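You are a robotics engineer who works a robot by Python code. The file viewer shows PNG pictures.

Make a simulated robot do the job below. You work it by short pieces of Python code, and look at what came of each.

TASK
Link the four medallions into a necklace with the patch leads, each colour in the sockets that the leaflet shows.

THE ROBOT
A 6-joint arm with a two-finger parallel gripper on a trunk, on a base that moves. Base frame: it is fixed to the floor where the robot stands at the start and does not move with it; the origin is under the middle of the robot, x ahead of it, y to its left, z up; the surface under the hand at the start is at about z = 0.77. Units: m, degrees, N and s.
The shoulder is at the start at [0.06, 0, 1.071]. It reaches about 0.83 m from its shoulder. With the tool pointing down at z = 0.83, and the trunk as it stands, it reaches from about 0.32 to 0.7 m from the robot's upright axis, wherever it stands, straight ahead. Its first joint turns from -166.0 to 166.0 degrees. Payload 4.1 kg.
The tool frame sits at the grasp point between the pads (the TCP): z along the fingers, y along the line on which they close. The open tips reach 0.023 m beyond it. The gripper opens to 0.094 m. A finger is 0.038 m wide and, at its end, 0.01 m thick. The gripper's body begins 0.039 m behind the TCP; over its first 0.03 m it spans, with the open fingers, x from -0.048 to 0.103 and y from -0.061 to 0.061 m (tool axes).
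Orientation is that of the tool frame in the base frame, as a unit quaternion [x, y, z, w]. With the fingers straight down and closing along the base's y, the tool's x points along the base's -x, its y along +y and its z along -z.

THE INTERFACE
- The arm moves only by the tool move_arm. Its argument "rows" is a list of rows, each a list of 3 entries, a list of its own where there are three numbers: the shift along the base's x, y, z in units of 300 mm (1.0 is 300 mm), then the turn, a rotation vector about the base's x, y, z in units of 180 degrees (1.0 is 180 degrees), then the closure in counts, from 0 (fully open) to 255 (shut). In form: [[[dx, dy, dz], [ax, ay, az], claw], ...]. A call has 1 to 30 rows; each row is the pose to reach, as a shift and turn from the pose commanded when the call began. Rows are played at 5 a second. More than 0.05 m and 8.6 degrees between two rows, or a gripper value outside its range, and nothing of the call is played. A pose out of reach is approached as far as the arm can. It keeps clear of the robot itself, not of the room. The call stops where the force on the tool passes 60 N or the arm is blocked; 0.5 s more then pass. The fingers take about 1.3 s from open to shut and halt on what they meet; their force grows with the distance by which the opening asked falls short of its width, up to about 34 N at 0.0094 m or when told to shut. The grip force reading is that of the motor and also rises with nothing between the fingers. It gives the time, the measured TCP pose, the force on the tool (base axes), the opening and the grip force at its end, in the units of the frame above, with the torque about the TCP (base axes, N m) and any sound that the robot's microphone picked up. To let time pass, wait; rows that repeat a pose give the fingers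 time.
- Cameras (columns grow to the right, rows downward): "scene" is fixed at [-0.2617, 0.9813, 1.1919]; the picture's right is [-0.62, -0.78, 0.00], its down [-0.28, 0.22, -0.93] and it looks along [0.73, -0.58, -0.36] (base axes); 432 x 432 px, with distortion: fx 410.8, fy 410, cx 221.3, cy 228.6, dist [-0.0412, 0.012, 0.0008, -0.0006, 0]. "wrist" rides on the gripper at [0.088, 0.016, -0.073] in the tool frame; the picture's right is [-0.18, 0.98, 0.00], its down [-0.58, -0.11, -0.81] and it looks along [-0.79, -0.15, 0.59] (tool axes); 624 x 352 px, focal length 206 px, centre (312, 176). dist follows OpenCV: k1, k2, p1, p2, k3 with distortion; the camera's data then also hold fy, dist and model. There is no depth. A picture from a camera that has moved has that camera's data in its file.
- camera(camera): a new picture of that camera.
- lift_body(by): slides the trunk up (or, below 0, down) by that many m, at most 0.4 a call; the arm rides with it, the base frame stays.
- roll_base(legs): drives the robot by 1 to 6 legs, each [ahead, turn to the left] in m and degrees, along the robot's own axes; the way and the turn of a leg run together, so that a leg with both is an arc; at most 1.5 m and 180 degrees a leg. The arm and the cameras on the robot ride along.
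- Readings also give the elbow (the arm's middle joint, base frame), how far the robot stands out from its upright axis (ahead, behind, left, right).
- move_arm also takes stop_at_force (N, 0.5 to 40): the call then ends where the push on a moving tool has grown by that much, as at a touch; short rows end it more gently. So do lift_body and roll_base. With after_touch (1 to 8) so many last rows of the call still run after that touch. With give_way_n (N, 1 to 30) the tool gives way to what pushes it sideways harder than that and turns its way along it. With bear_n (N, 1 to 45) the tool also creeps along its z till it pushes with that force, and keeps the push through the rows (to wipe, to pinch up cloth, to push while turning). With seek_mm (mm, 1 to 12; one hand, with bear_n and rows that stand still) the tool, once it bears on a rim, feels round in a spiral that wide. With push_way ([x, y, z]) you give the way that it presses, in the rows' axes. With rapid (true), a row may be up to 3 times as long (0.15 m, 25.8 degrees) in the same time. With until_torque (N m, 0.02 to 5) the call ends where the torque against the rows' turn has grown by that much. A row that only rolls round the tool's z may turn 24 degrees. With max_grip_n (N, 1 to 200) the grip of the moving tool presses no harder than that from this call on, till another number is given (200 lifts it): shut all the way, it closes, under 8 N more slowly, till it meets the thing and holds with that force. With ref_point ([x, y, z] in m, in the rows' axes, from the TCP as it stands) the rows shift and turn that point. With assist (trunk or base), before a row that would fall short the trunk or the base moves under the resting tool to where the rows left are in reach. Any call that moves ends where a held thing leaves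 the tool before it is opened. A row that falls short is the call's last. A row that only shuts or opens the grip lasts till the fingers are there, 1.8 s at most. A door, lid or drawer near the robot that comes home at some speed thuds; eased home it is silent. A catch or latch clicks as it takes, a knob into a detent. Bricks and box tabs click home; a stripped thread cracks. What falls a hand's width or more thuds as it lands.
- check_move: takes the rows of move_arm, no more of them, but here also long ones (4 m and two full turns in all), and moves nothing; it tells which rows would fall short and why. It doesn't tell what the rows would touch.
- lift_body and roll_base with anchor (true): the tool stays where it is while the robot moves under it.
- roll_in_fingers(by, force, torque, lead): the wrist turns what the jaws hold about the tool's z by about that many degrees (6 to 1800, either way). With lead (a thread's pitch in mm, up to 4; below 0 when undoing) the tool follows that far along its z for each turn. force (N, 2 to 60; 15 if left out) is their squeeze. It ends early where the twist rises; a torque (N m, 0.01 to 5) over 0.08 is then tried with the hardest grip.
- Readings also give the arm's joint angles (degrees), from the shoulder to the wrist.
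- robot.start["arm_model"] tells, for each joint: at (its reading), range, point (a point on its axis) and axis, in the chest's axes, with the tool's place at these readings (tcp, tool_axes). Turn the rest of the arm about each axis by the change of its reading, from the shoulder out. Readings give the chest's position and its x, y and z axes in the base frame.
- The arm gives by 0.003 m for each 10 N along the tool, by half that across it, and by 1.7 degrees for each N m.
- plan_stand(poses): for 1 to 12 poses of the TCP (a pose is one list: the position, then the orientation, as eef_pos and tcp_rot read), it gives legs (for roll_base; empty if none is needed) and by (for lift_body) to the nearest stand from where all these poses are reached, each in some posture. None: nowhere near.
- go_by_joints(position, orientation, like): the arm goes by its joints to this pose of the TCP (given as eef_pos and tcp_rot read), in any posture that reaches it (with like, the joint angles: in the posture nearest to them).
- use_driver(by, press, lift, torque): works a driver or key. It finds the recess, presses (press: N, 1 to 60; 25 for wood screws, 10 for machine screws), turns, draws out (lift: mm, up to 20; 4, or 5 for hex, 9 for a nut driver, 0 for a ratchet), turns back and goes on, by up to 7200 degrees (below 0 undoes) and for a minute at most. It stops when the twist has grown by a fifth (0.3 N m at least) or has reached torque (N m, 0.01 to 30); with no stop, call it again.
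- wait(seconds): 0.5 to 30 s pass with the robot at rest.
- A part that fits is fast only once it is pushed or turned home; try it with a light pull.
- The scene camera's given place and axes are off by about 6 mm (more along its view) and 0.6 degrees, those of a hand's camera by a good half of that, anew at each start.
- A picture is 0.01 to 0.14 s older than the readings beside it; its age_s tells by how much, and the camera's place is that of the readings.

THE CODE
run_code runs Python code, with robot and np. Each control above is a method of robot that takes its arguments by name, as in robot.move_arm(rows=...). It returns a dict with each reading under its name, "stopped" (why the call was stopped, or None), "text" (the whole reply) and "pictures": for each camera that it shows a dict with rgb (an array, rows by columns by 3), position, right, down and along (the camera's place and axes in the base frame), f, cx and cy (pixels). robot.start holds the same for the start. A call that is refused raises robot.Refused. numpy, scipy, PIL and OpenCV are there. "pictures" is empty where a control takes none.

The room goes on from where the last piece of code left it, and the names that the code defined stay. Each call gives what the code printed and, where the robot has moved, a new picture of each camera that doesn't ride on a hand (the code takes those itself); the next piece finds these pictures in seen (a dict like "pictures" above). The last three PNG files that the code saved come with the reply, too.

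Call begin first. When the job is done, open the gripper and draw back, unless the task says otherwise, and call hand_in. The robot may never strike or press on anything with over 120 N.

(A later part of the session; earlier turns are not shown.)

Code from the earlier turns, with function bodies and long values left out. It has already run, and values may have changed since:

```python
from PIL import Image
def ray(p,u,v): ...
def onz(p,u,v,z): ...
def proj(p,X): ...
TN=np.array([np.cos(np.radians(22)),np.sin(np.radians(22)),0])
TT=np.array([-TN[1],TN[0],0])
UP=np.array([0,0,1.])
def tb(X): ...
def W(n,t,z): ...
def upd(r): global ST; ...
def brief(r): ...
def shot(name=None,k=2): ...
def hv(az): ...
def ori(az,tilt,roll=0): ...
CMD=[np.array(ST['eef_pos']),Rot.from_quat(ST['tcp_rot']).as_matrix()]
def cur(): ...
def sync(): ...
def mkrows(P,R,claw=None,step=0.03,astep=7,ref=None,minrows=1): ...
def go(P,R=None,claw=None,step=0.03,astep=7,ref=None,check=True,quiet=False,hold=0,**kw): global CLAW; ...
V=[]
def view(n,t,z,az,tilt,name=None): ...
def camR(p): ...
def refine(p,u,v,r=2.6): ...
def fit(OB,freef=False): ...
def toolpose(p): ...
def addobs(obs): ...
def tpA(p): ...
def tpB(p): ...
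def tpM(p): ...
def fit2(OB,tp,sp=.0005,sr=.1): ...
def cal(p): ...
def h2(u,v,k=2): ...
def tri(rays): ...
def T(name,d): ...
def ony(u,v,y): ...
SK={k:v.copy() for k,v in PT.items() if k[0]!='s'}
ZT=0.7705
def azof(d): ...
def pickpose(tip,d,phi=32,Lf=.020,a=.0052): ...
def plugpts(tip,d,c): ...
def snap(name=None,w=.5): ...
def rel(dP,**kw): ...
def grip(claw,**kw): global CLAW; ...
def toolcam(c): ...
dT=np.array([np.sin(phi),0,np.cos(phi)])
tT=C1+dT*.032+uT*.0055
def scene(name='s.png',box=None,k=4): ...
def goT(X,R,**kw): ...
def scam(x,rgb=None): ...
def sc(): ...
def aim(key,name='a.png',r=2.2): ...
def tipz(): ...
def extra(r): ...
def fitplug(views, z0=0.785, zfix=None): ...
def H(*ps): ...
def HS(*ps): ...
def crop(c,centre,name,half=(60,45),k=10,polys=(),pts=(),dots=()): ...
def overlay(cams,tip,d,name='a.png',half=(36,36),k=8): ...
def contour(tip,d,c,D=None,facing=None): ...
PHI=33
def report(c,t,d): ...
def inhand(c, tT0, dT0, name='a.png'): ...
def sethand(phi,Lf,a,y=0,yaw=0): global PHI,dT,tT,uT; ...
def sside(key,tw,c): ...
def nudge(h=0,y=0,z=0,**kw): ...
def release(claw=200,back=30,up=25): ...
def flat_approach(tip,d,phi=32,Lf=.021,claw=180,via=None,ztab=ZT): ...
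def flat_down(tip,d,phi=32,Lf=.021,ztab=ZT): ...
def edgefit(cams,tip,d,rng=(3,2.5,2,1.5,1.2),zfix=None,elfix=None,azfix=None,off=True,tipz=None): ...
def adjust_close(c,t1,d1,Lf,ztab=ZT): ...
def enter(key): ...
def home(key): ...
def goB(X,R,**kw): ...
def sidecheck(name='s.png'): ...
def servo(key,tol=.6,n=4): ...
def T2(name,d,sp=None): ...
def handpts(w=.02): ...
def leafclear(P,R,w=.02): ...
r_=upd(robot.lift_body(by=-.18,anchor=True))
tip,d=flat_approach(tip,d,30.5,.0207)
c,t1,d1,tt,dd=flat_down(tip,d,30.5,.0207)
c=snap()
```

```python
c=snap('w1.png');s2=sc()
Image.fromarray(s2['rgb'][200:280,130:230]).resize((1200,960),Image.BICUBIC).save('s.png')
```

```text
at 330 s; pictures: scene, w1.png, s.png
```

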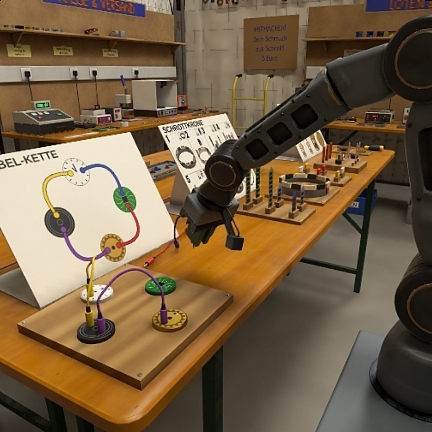

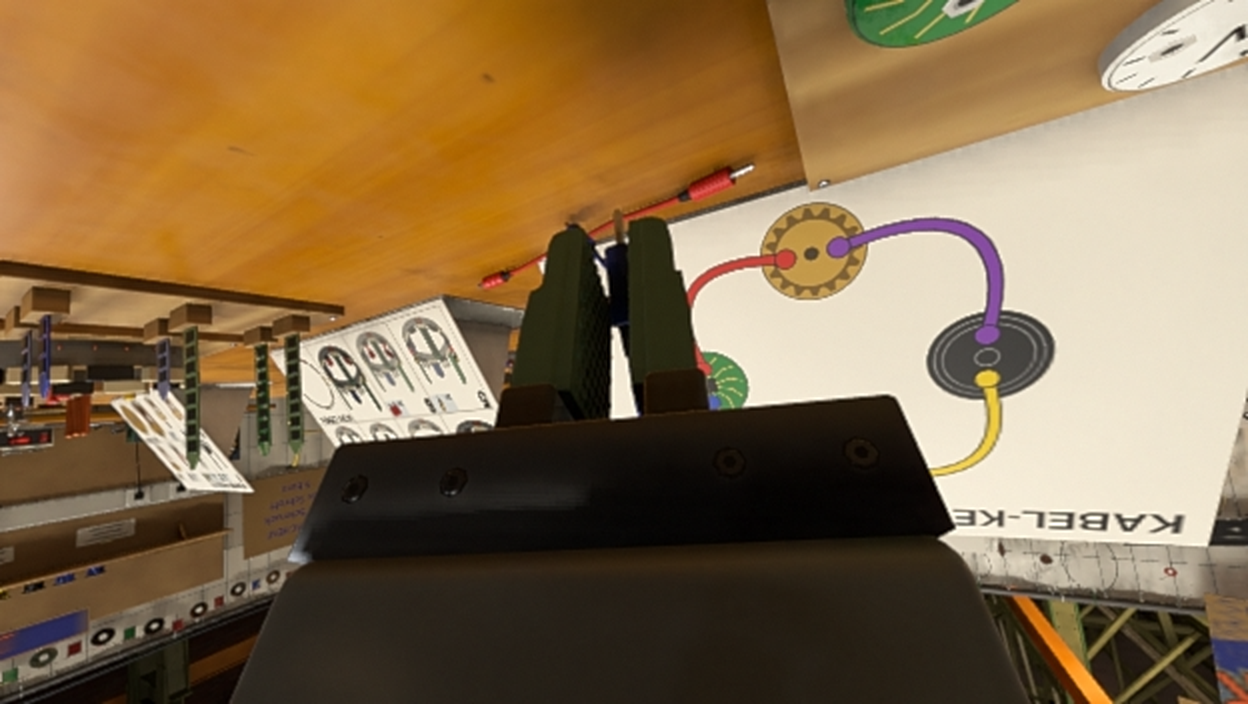

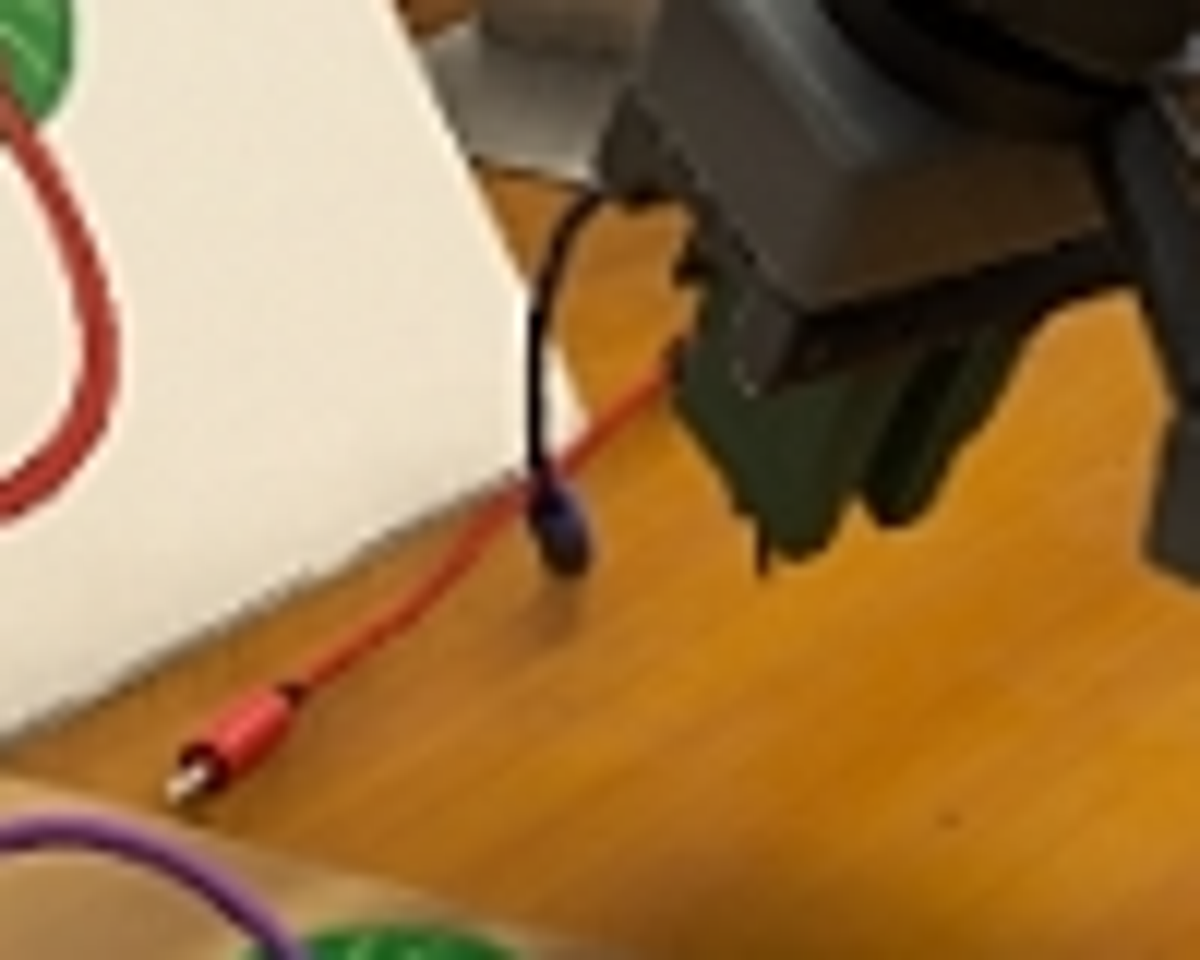

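```python
sethand(30.5,.0213,.0056,-.0002)
print(tb(onz(s2,130+562/12,200+575/12,.772)))
goT(W(.55,.35,.835),ori(95,-PHI),step=.008,astep=4)
scene('s1.png',(100,130,400,400))
goT(W(.55,.385,.805),ori(95,-PHI),step=.005,astep=4)
scene('s2.png',(100,130,400,400))
```

```text
[0.68193595 0.25377476 0.772     ]
stop None | ntz [0.5472 0.3734 0.8801] F [-0.8, 0.2, -0.7] T [0.03, 0.0, 0.02] w 0.0105 33.6 J [-6.3, 18.6, 0.0, 102.9, -34.5, 63.9, 108.2]
stop None | ntz [0.5468 0.4087 0.8509] F [-0.6, 1.1, -0.1] T [-0.04, 0.01, 0.0] w 0.0105 33.9 J [-10.8, 22.1, 0.0, 103.5, -34.7, 62.6, 114.2]
at 337 s; pictures: scene, s1.png, s2.png
```

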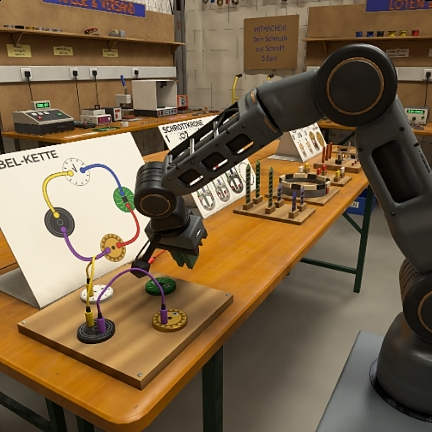

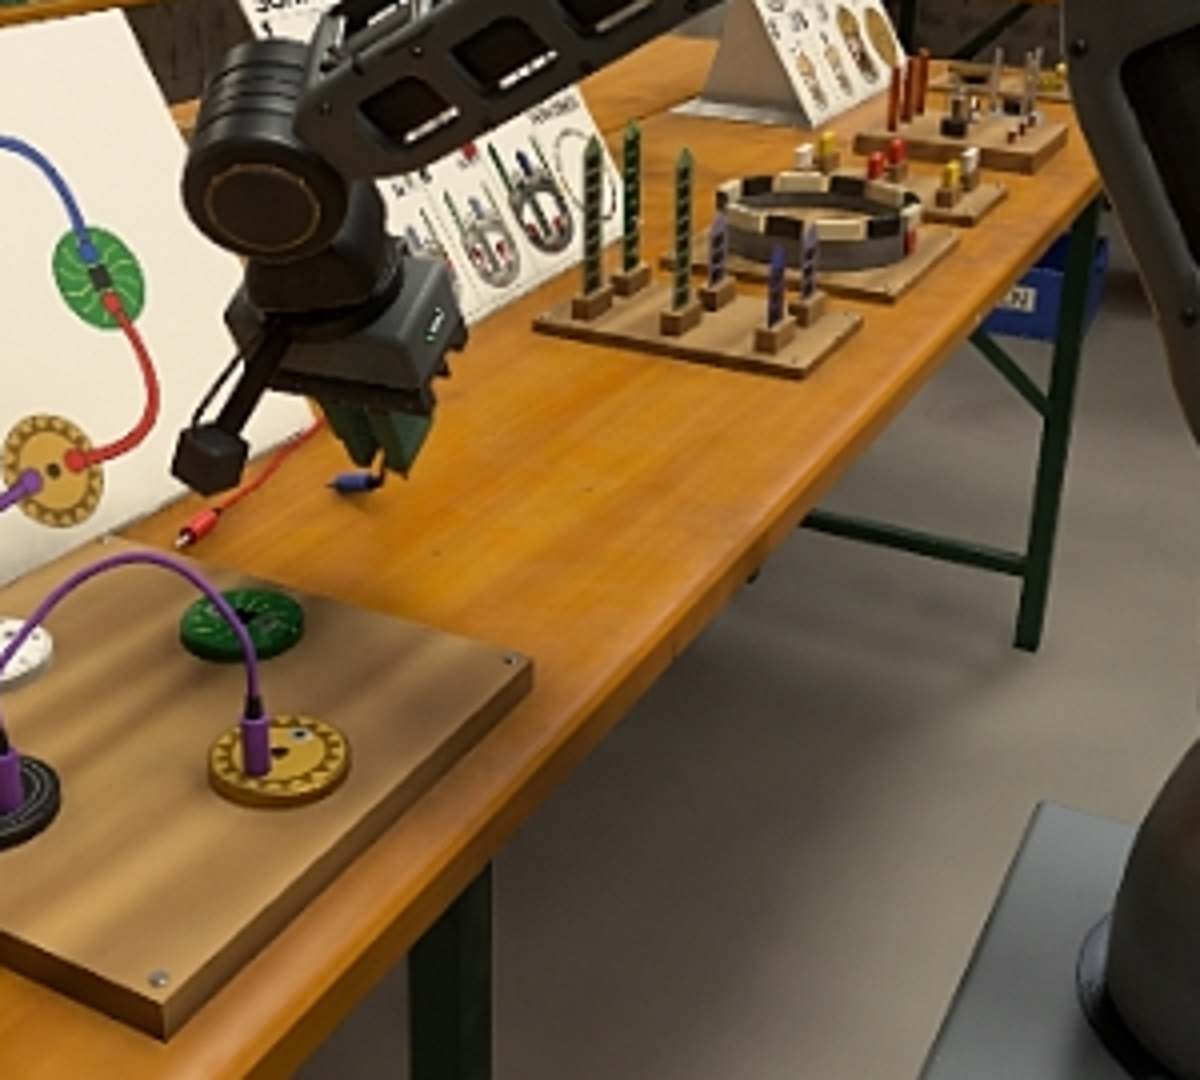

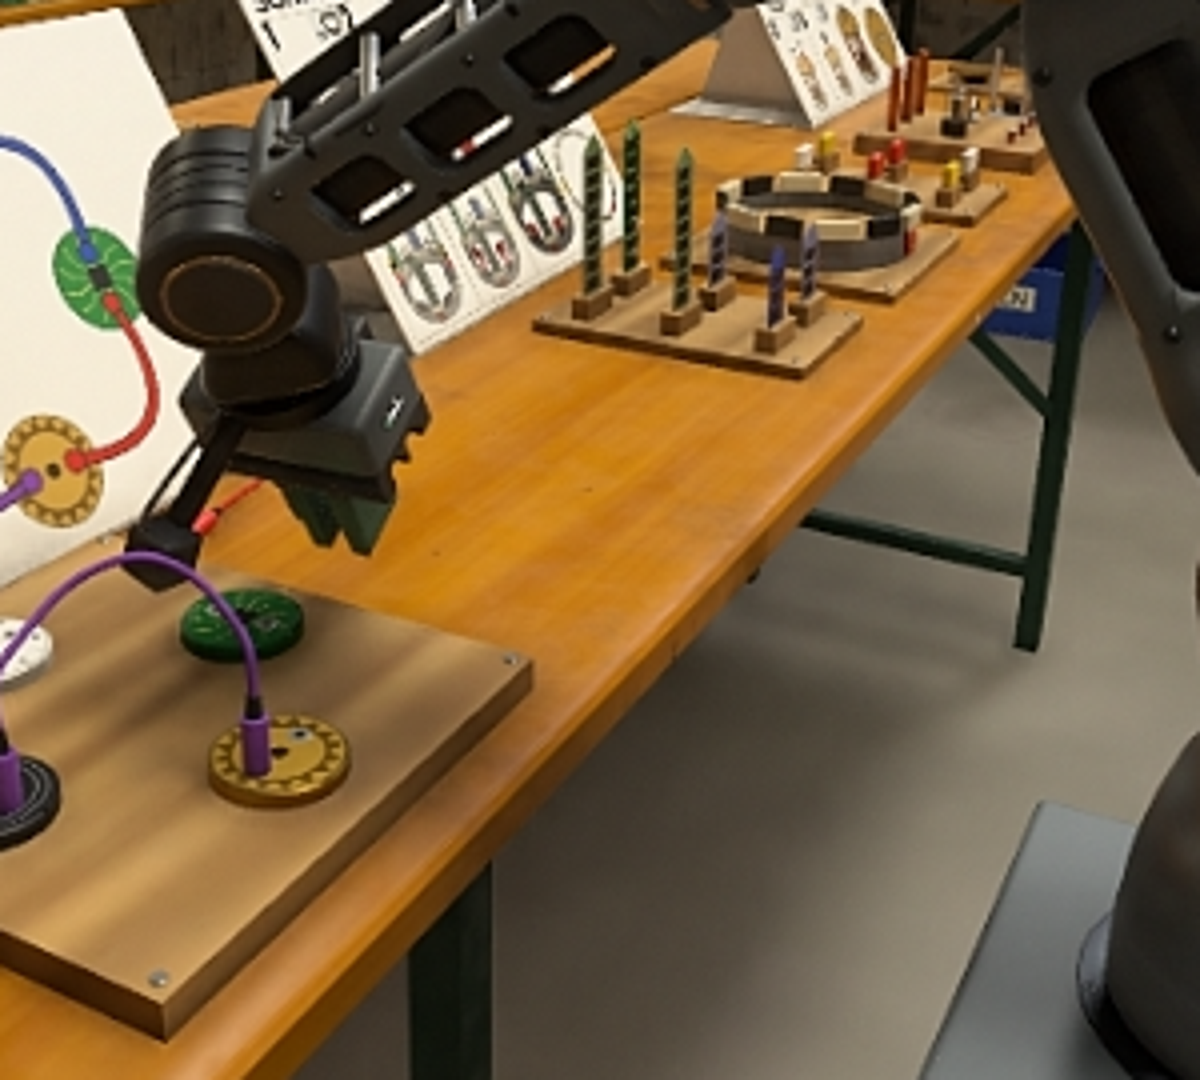

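```python
goT(W(.555,.385,.806),ori(135,-PHI),step=.006,astep=3,quiet=True)
Rins=ori(165,-PHI)
goT(W(.57,.42,.806),Rins,step=.006,astep=3)
scene('s1.png',(100,130,400,400))
goT(SK['GF']+UP*.010,Rins,step=.005)
goT(SK['GF']+UP*.006,Rins,step=.002)
c,X,tw=aim('GF','b.png');scene('s2.png')
```

```text
stop None | ntz [0.5488 0.4254 0.8507] F [-0.4, 0.7, -0.5] T [0.02, 0.03, -0.01] w 0.0105 33.5 J [-5.6, 8.5, 0.0, 122.5, -28.1, 22.3, 43.9]
stop None | ntz [0.5722 0.4618 0.8509] F [-1.3, -0.1, 0.5] T [-0.02, -0.01, 0.01] w 0.0105 34.3 J [-10.5, 13.1, 0.0, 116.4, -30.7, 25.5, 50.2]
stop None | ntz [0.571  0.4617 0.8476] F [0.0, 0.4, 0.3] T [0.02, -0.04, 0.0] w 0.0105 34.0 J [-10.6, 13.5, 0.0, 116.6, -31.4, 25.0, 51.1]
hole px pred [305.9  96.6] seen [305.9  96.6] | seen-model: h 0.0 y 0.0 | tip-model: h 0.8 y 1.1 z 6.4 axis [ 0.002 -0.002 -1.   ]
at 351 s; pictures: scene, s1.png, b.png, s2.png
```

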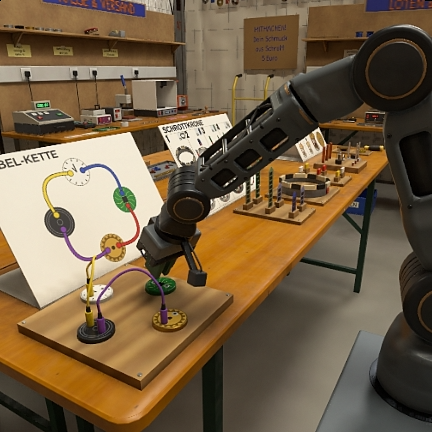

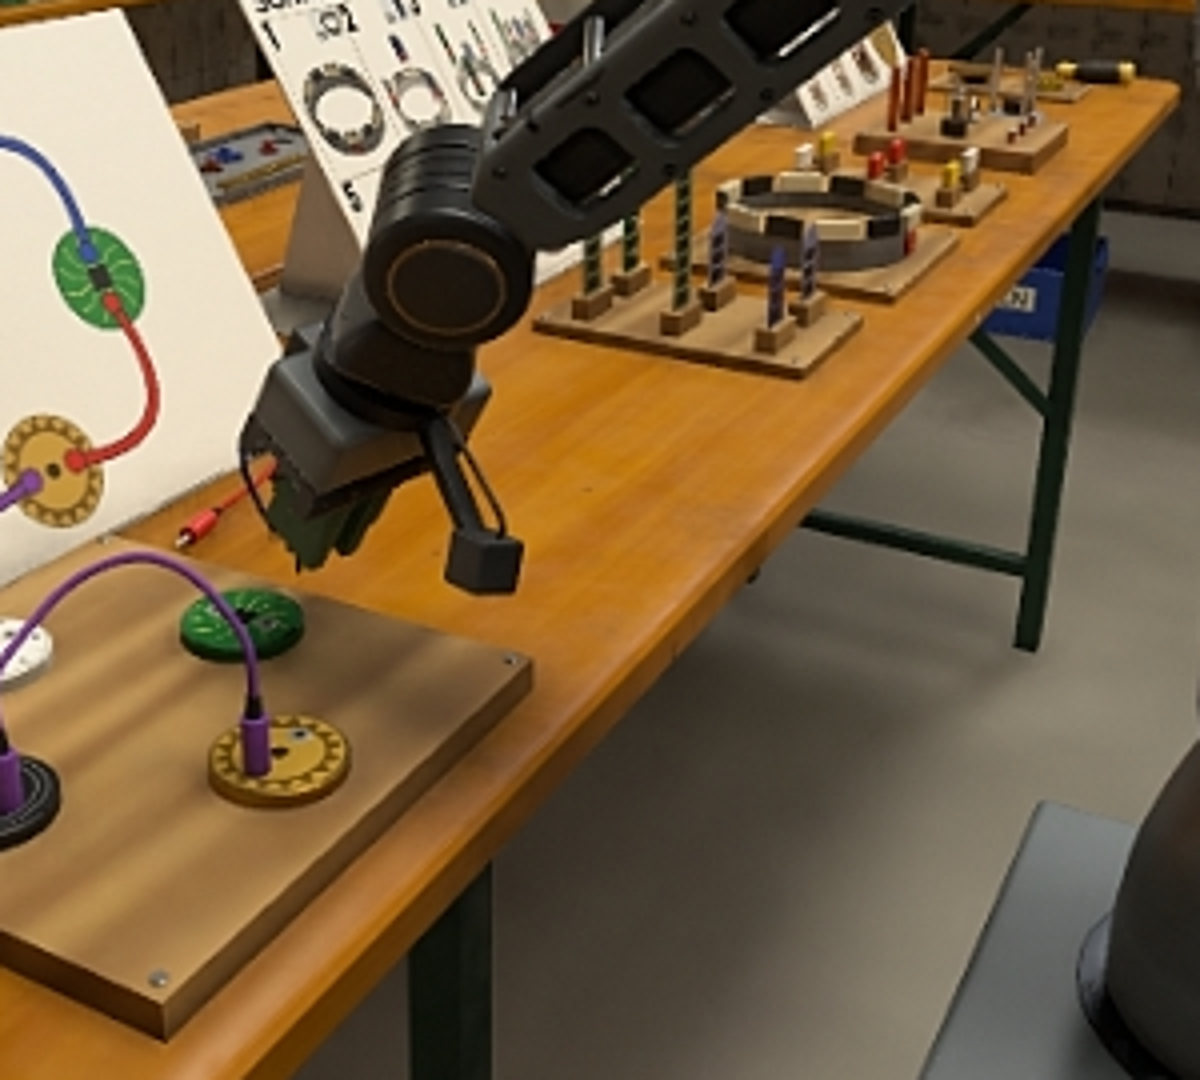

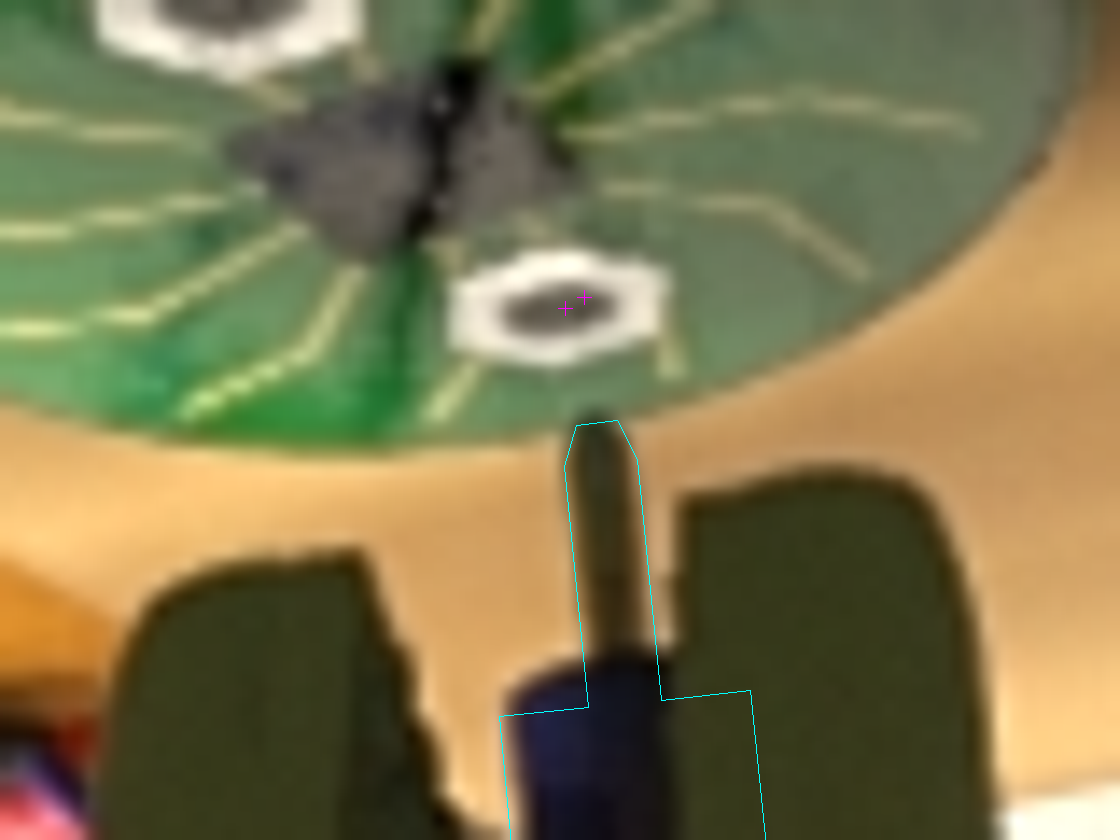

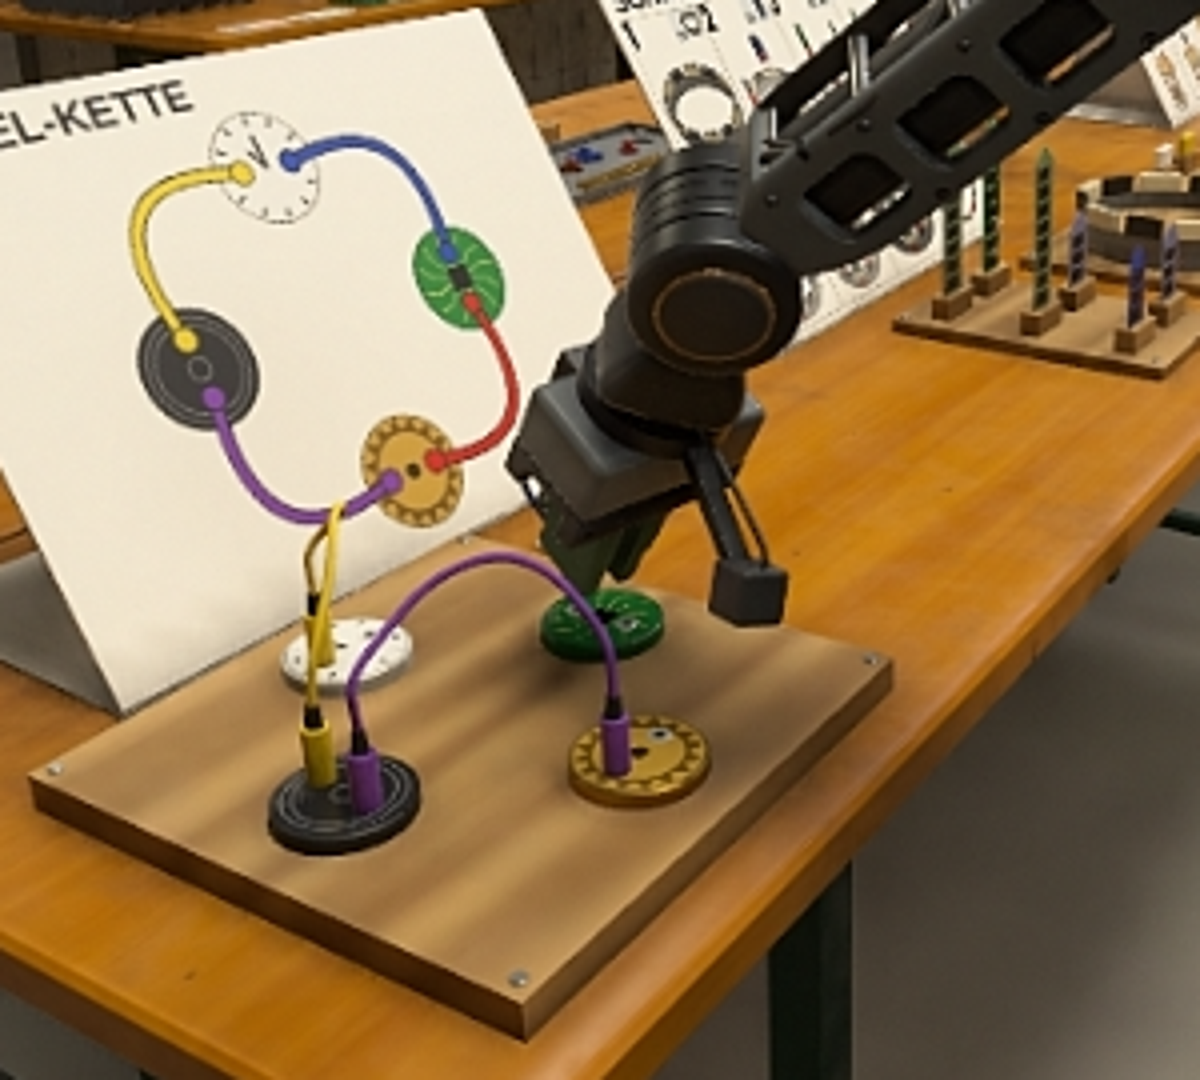

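```python
nudge(-.5,-.7,-2,hold=2)
servo('GF')
z=enter('GF')
if z<-.0028: home('GF')
```

```text
stop None | ntz [0.5713 0.4611 0.8447] F [0.8, 0.1, -0.1] T [0.02, 0.0, -0.03] w 0.0105 34.0 J [-10.5, 13.7, 0.0, 116.7, -31.7, 24.6, 51.3]
hole px pred [307.8  98.8] seen [307.1  98.9] | seen-model: h -0.0 y -0.5 | tip-model: h 0.3 y -0.1 z 4.4 axis [ 0.002 -0.001 -1.   ]
  err h -0.3 y -0.4
stop stopped in row 12: the force on the tool changed by as much as was asked; the commanded pose now lies on the row's line, as far along as the tool got | ntz [0.5711 0.4609 0.8363] F [0.6, -0.1, -1.0] T [0.02, 0.01, -0.04] w 0.0105 33.6 J [-10.4, 14.6, 0.0, 117.3, -33.4, 23.3, 53.1]
   > stopped in row 12: the force on the tool changed by as much as was asked; the commanded pose now lies on the row's line, as far along as the tool got
tip z -0.00461193180997288
hole px pred [309.6 111. ] seen [309.  113.2] | seen-model: h -3.4 y -1.0 | tip-model: h 0.5 y -0.5 z -4.3 axis [ 0.003 -0.002 -1.   ]
stop None | ntz [0.5711 0.4609 0.8365] F [0.2, -0.3, -0.3] T [0.02, -0.01, -0.01] w 0.0105 33.8 J [-10.4, 14.6, 0.0, 117.3, -33.4, 23.3, 53.1]
stop None | ntz [0.5719 0.4605 0.8274] F [-0.3, -0.8, 10.4] T [-0.02, -0.14, -0.03] w 0.0105 33.8 J [-10.5, 15.7, 0.0, 118.0, -37.3, 21.7, 57.2]
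   > heard: snap
tip z -0.013267420437875654
hole px pred [311.1 123.2] seen [311.7 123.3] | seen-model: h -0.3 y 0.3 | tip-model: h -0.5 y -0.8 z -13.2 axis [ 0.015 -0.005 -1.   ]
stop None | ntz [0.5719 0.4605 0.8274] F [-1.2, -0.7, 10.0] T [-0.02, -0.17, -0.04] w 0.0105 33.8 J [-10.5, 15.7, 0.0, 118.1, -37.3, 21.5, 57.3]
   > mean force: [-0.47, -0.99, 10.73]
at 359 s; pictures: scene, a.png, b.png, s.png
```

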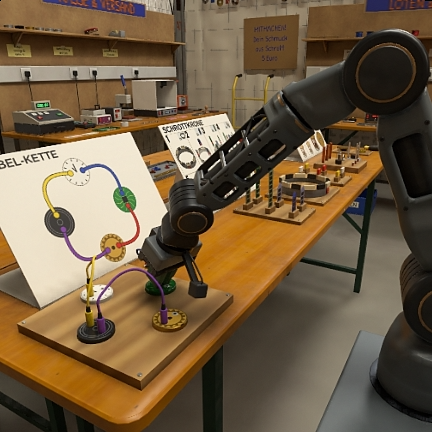

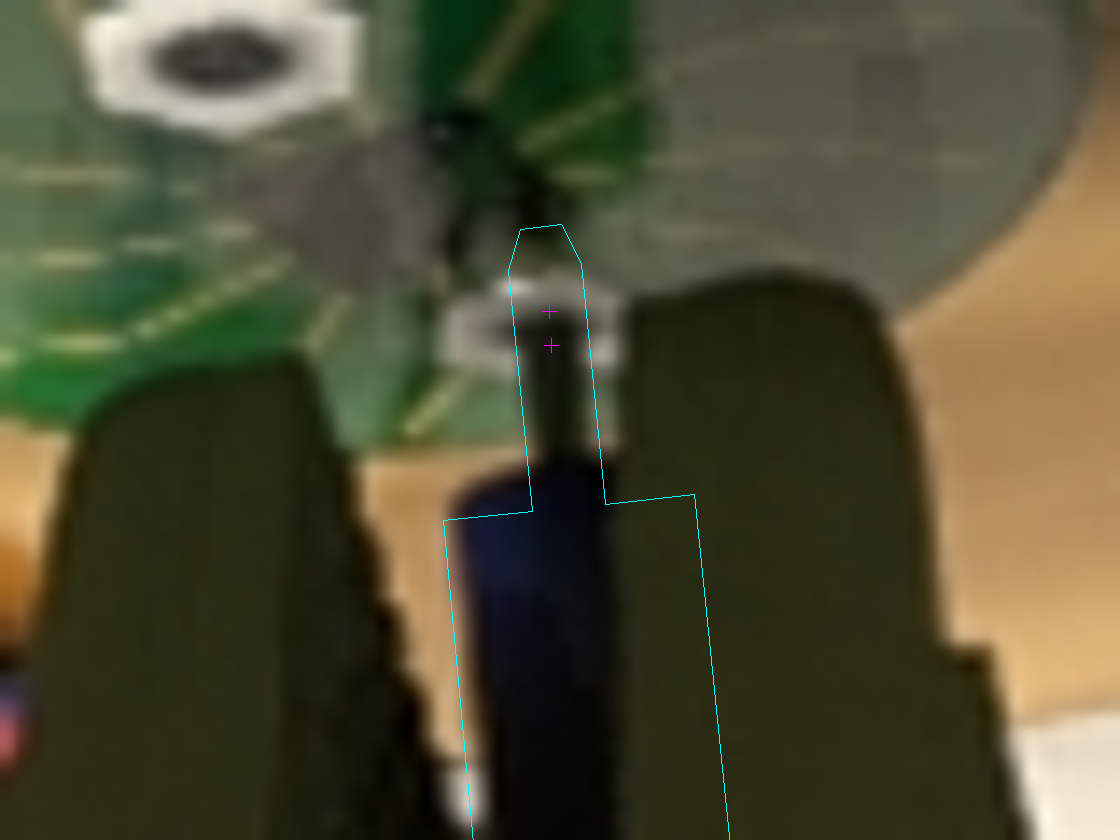

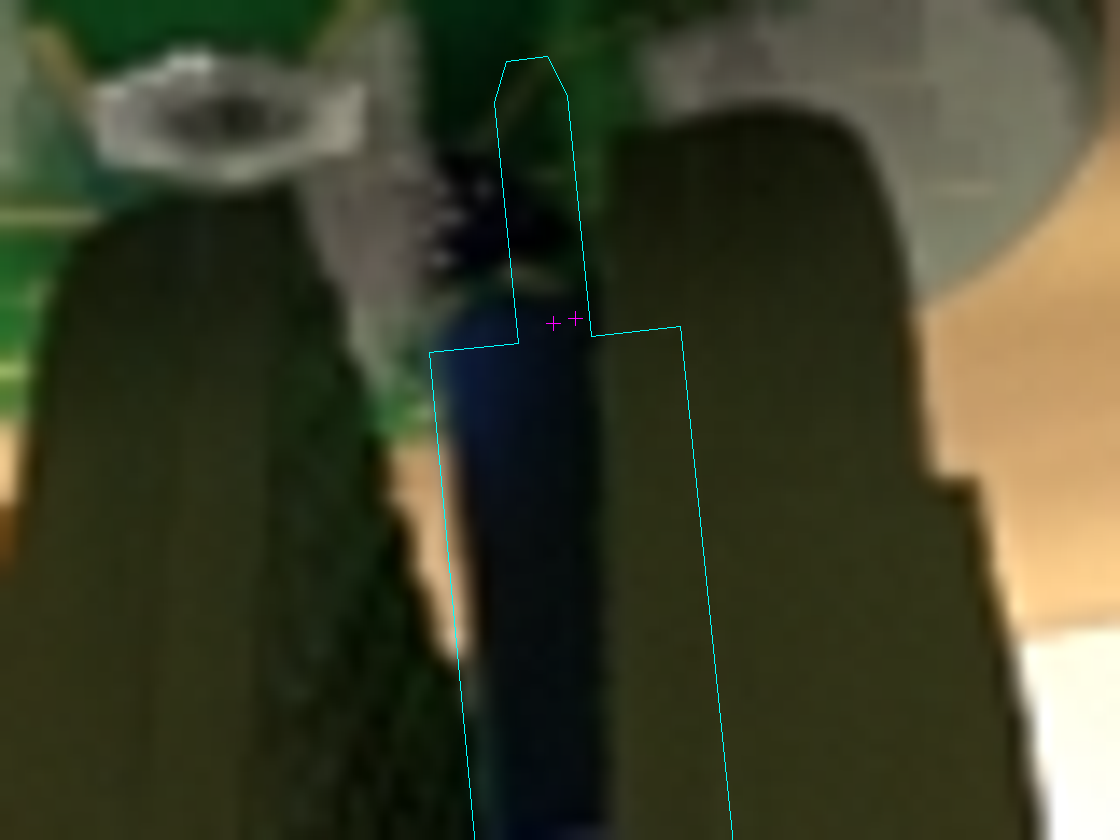

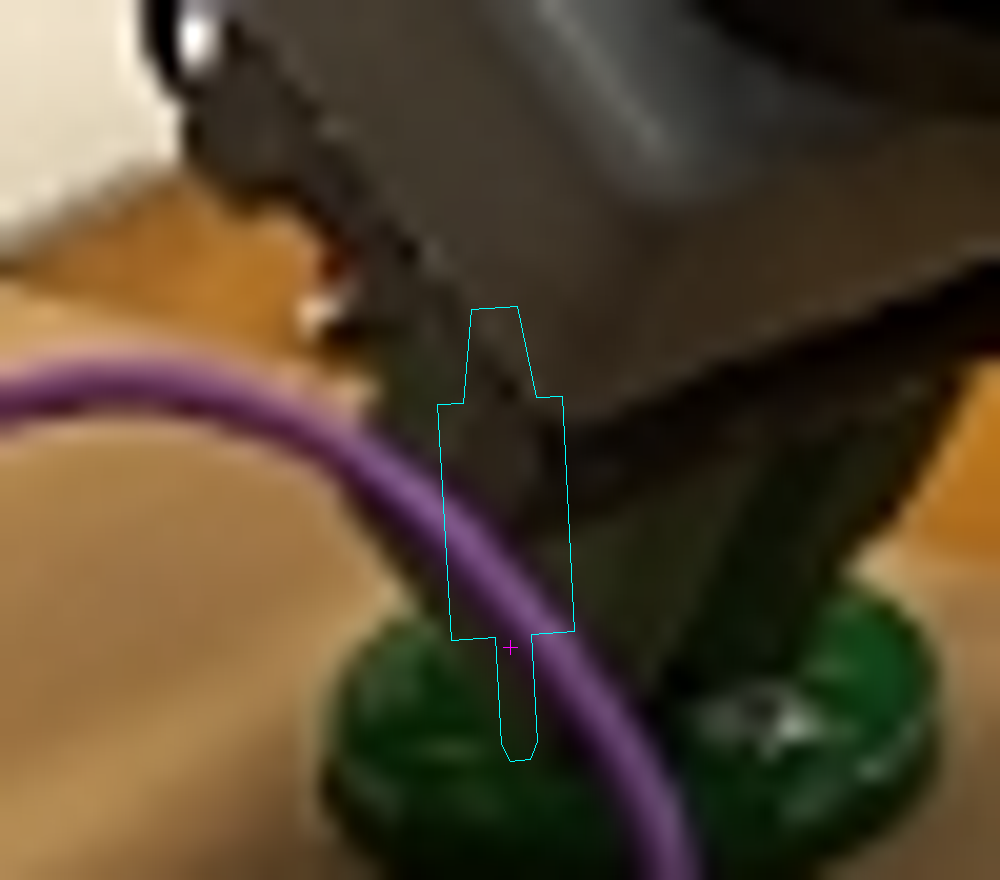

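```python
release(200,back=22,up=25)
rel(UP*.035-TN*.01-TT*.01,step=.008,quiet=True)
rel(UP*.05-TT*.04,quiet=True)
go(W(.56,.36,.94),ori(180,0),quiet=True)
scene('s1.png')
view(.66,.33,.885,180,12,'w1.png');ca=cal(V[-1])
```

```text
[0.03, 0.07, 2.31] -0.01331135549825091
stop None | ntz [0.5722 0.4613 0.8259] F [0.2, 0.5, 0.8] T [0.05, 0.03, 0.0] w 0.0205 0.0 J [-10.2, 15.7, 0.0, 117.8, -34.7, 21.7, 54.7]
stop None | ntz [0.5631 0.4645 0.834 ] F [-0.3, -0.9, -0.2] T [0.01, -0.03, -0.01] w 0.0205 0.0 J [-10.9, 13.6, 0.0, 119.3, -34.3, 22.6, 54.8]
stop None | ntz [0.5503 0.4663 0.851 ] F [0.3, 1.0, 0.6] T [0.02, -0.01, -0.02] w 0.0205 0.1 J [-11.7, 9.9, 0.0, 120.7, -32.1, 24.7, 52.9]
72 [7.8, 49.3, 0.0, 48.7, -1.6, 94.1, -8.1]
at 370 s; pictures: scene, s1.png, w1.png
```

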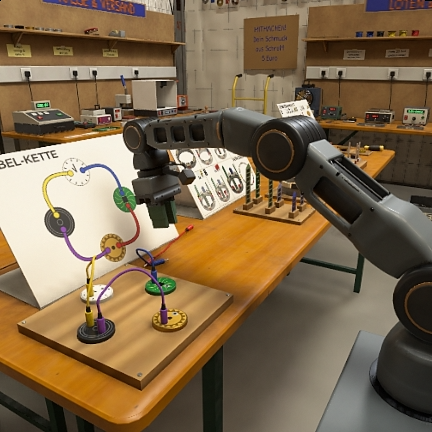

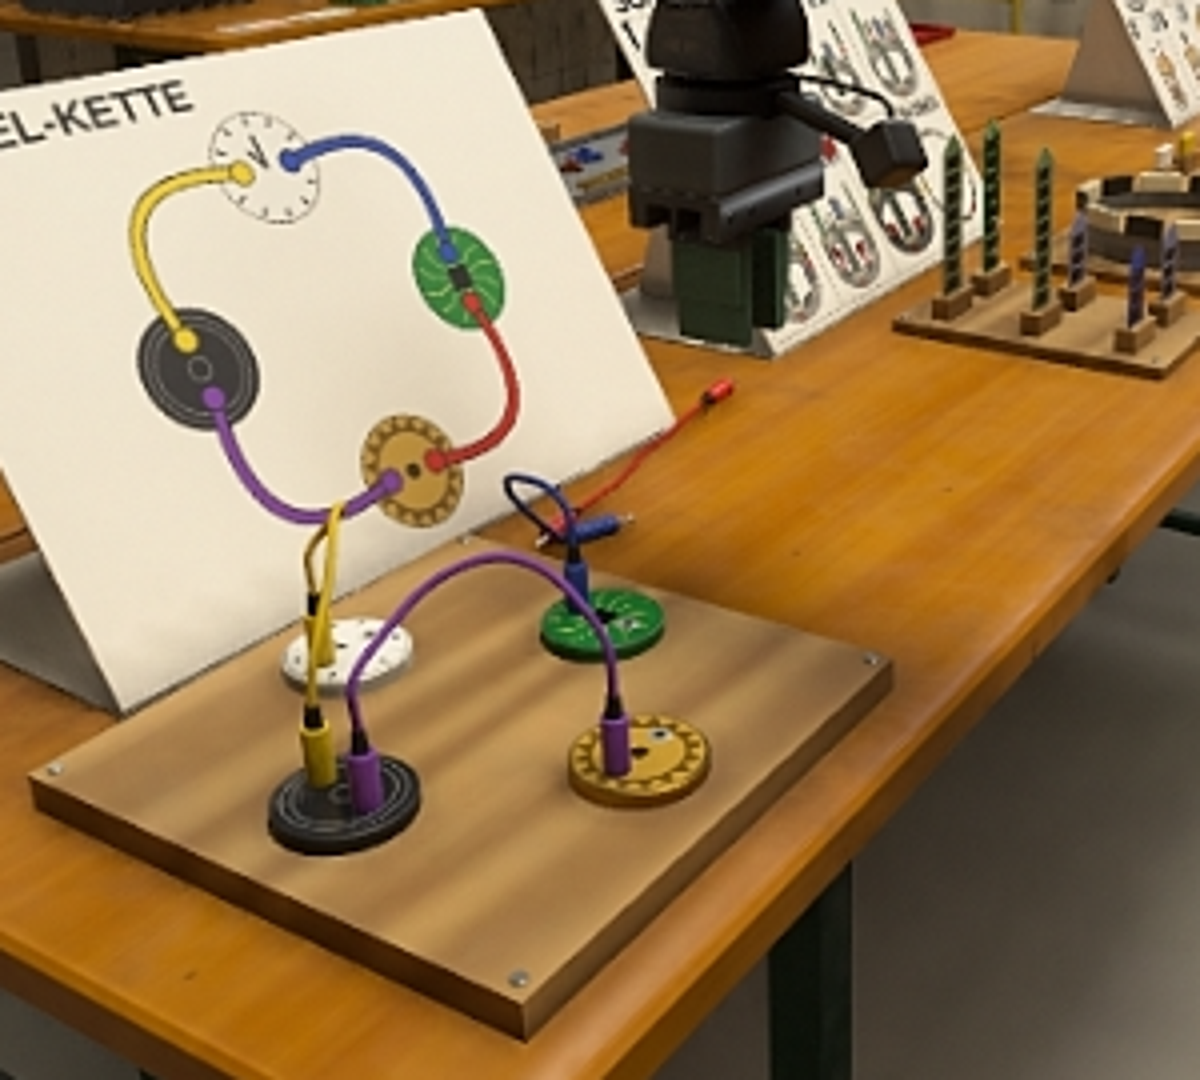

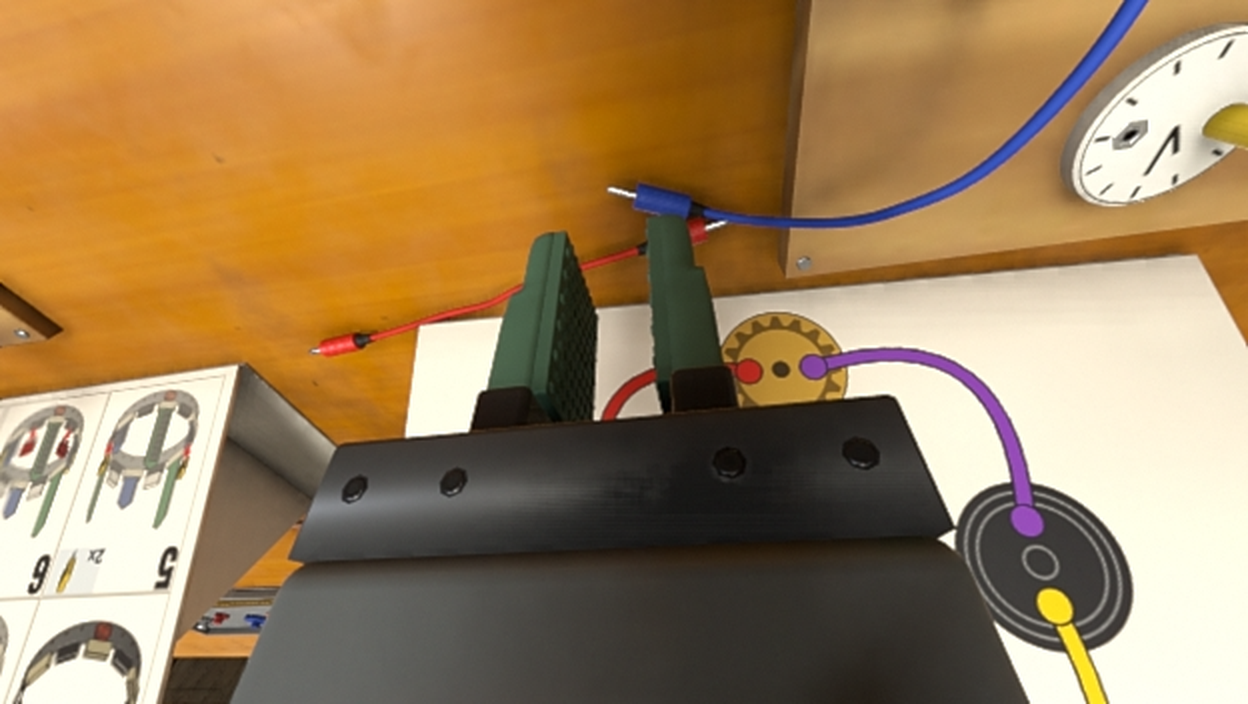

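```python
s2=sc()
tip,d=fitplug([(ca,H((608,189),(636,196),(689,208),(706,213)),1),(s2,HS((634,518),None,None,None),1)],z0=.776,zfix=.77625)
tip,d=edgefit([ca],tip,d,zfix=.77625,elfix=0)
R=ori(azof(d),0);P=tip-d*.004;P[2]=ZT+.023
print(leafclear(P,R))
go(P+UP*.11-TN*.02,ori(220,0),quiet=True)
go(P+UP*.07,R,claw=205,quiet=True)
go(P+UP*.03,R,step=.01)
c=snap('w1.png')
t1,d1=edgefit([c],tip,d,zfix=.77625,elfix=0)
overlay([c],t1,d1,'a.png',half=(45,48),k=7);scene('s.png')
print(c['R'].T@(t1-c['P']),c['R'].T@d1)
```

```text
tip [0.6577 0.3217 0.7762] az 246.8 el -0.1 mid [0.6684 0.3465 0.7762] boot [0.6775 0.3677 0.7762] rms 0.33
tip [0.6574 0.3214 0.7762] az 247.0 el -0.1 mid [0.668  0.3462 0.7763] boot [0.677  0.3674 0.7763] rms 0.25 [0. 0.]
(np.float64(27.9), np.float64(74.7))
stop None | ntz [0.6586 0.3253 0.8255] F [-0.1, 0.2, 0.8] T [0.0, 0.03, 0.01] w 0.0185 0.0 J [9.1, 43.2, 0.0, 69.2, 0.0, 67.8, -76.0]
tip [0.6577 0.3216 0.7763] az 246.6 el 0.2 mid [0.6685 0.3464 0.7762] boot [0.6776 0.3675 0.7761] rms 0.27 [-0. -0.]
[ 0.00317273 -0.00013109  0.04908253] [ 0.9999956   0.00154852 -0.00252968]
at 375 s; pictures: scene, w1.png, a.png, s.png
```

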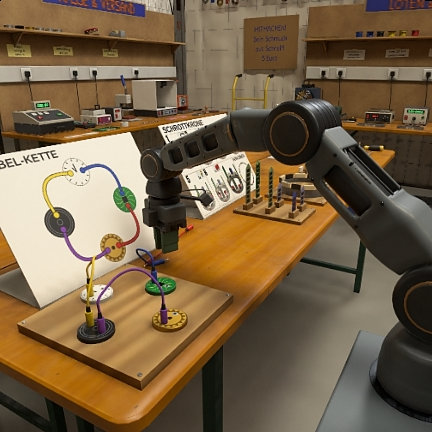

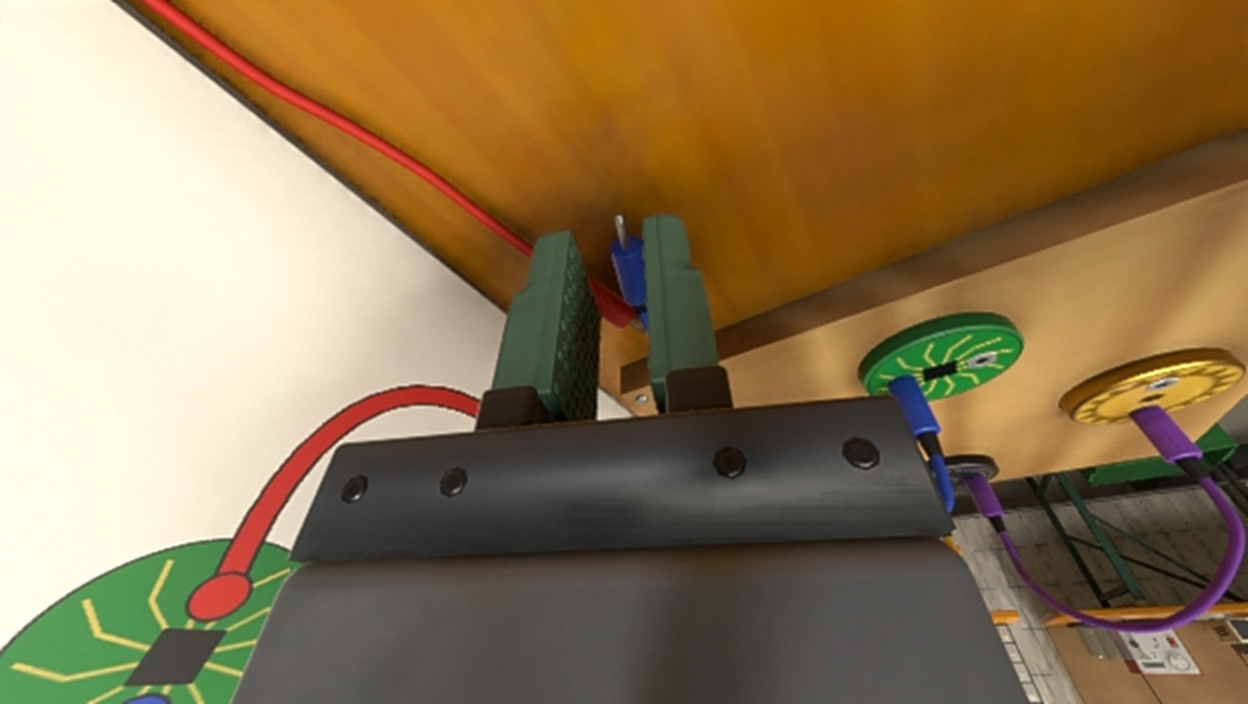

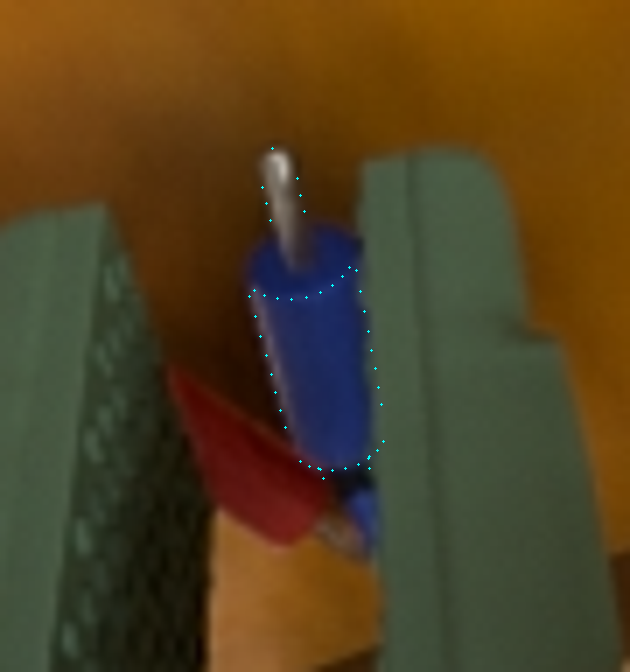

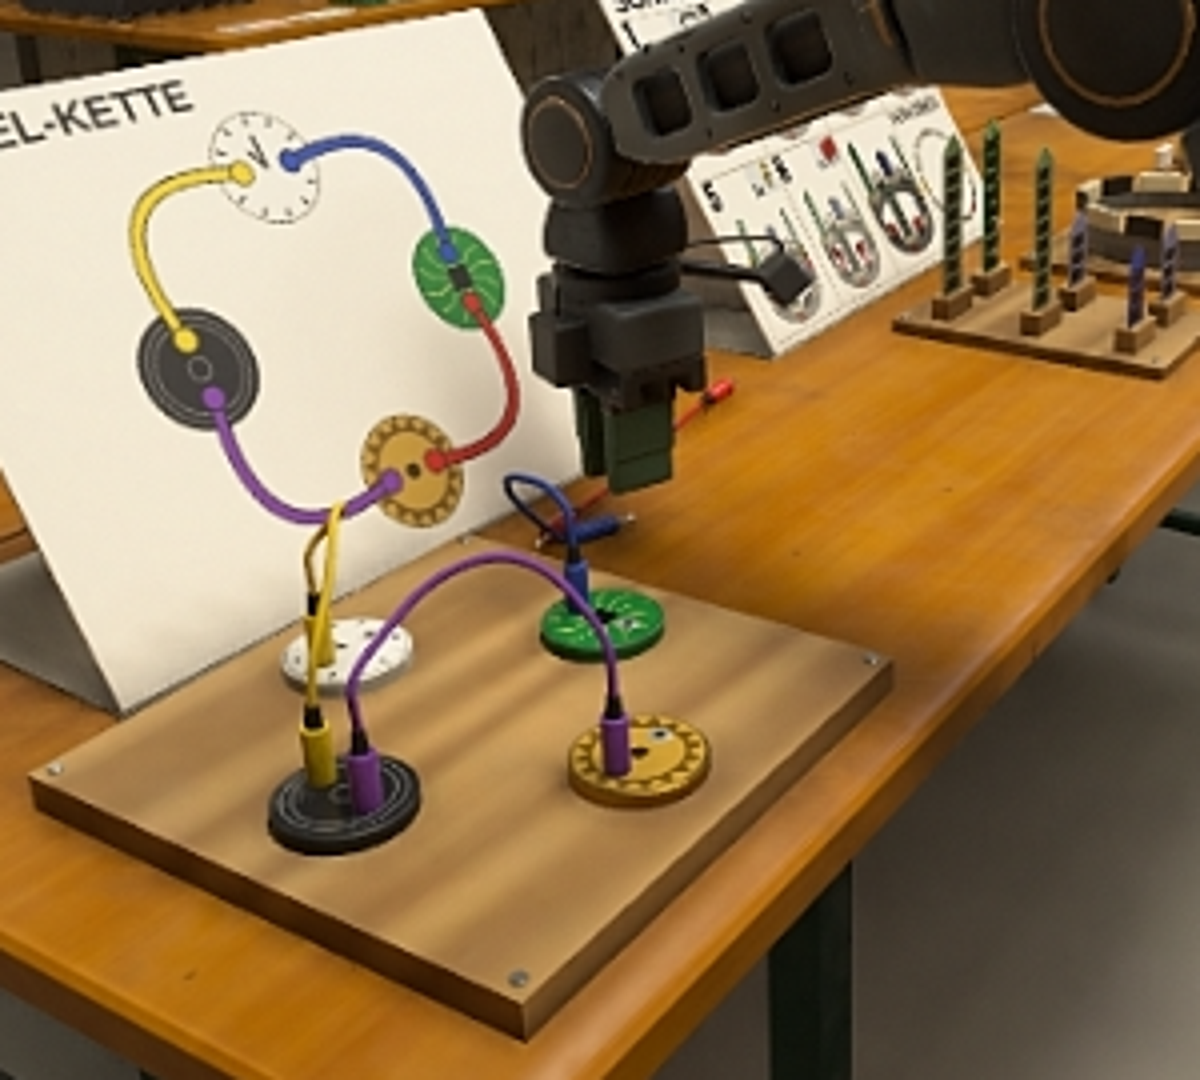

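```python
def pinch(zs):
    rel(-UP*((CMD[0][2]-.023)-zs-.009),step=.005,stop_at_force=3,quiet=True)
    r_=rel(-UP*.014,step=.001,stop_at_force=2.5)
    c=snap();zb=(c['P']+c['R']@np.array([0,0,.023]))[2];print('surface z',zb)
    assert zb<zs+.0025
    rel(UP*.0008,hold=1,quiet=True);grip(255)
def laydown(claw=185):
    rel(-UP*.008,step=.004,stop_at_force=2.5,quiet=True)
    r_=rel(-UP*.009,step=.001,stop_at_force=2.5)
    rel(UP*.0005,hold=1,quiet=True)
    grip(claw)
    rel(UP*.04,step=.006)
pinch(ZT)
rel(UP*.012,step=.003)
boot=np.array([-.047,0,.018]);B0=CMD[0]+CMD[1]@boot
goB(W(.635,.325,B0[2]),ori(265,0),step=.006,astep=4)
goB(W(.565,.312,B0[2]),ori(290,0),step=.006,astep=4)
laydown()
c=snap('w1.png');scene('s.png')
```

```text
stop stopped in row 14: the force on the tool changed by as much as was asked; the commanded pose now lies on the row's line, as far along as the tool got | ntz [0.6596 0.3266 0.7938] F [0.4, -0.6, 0.7] T [0.02, -0.01, -0.04] w 0.0185 0.2 J [9.0, 45.4, 0.0, 70.9, 0.0, 63.8, -75.9]
surface z 0.7704141221832739
stop None | ntz [0.6588 0.3256 0.794 ] F [-0.9, -0.3, 0.5] T [-0.03, 0.01, 0.01] w 0.0106 34.2 J [9.0, 45.2, 0.0, 71.2, 0.0, 63.8, -75.9]
stop None | ntz [0.6611 0.3246 0.807 ] F [0.5, -0.1, 0.2] T [-0.04, 0.04, -0.01] w 0.0106 34.5 J [9.0, 44.6, 0.0, 70.1, 0.0, 65.6, -76.0]
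stop None | ntz [0.6308 0.2754 0.8056] F [-0.6, 0.3, 0.0] T [-0.01, 0.01, 0.0] w 0.0106 33.9 J [14.6, 40.8, 0.0, 76.7, -0.1, 62.4, -100.0]
stop None | ntz [0.581  0.2662 0.8061] F [0.3, 0.2, -0.7] T [0.0, 0.0, -0.02] w 0.0106 34.2 J [17.1, 32.7, 0.0, 90.3, -0.2, 56.8, -127.1]
stop stopped in row 7: the force on the tool changed by as much as was asked; the commanded pose now lies on the row's line, as far along as the tool got | ntz [0.5812 0.2664 0.7929] F [-0.4, 0.1, 1.0] T [0.0, -0.01, -0.02] w 0.0106 34.3 J [17.1, 33.8, 0.0, 90.9, -0.2, 55.1, -127.1]
stop None | ntz [0.5825 0.2665 0.7951] F [0.6, -0.5, -0.2] T [-0.01, 0.03, -0.02] w 0.0259 0.1 J [17.1, 33.7, 0.0, 90.8, -0.2, 55.2, -127.5]
stop None | ntz [0.582  0.2673 0.8366] F [-1.0, -0.2, 0.6] T [0.01, -0.02, 0.0] w 0.0259 0.0 J [17.0, 30.5, 0.0, 88.4, -0.2, 60.8, -127.5]
at 397 s; pictures: scene, w1.png, s.png
```

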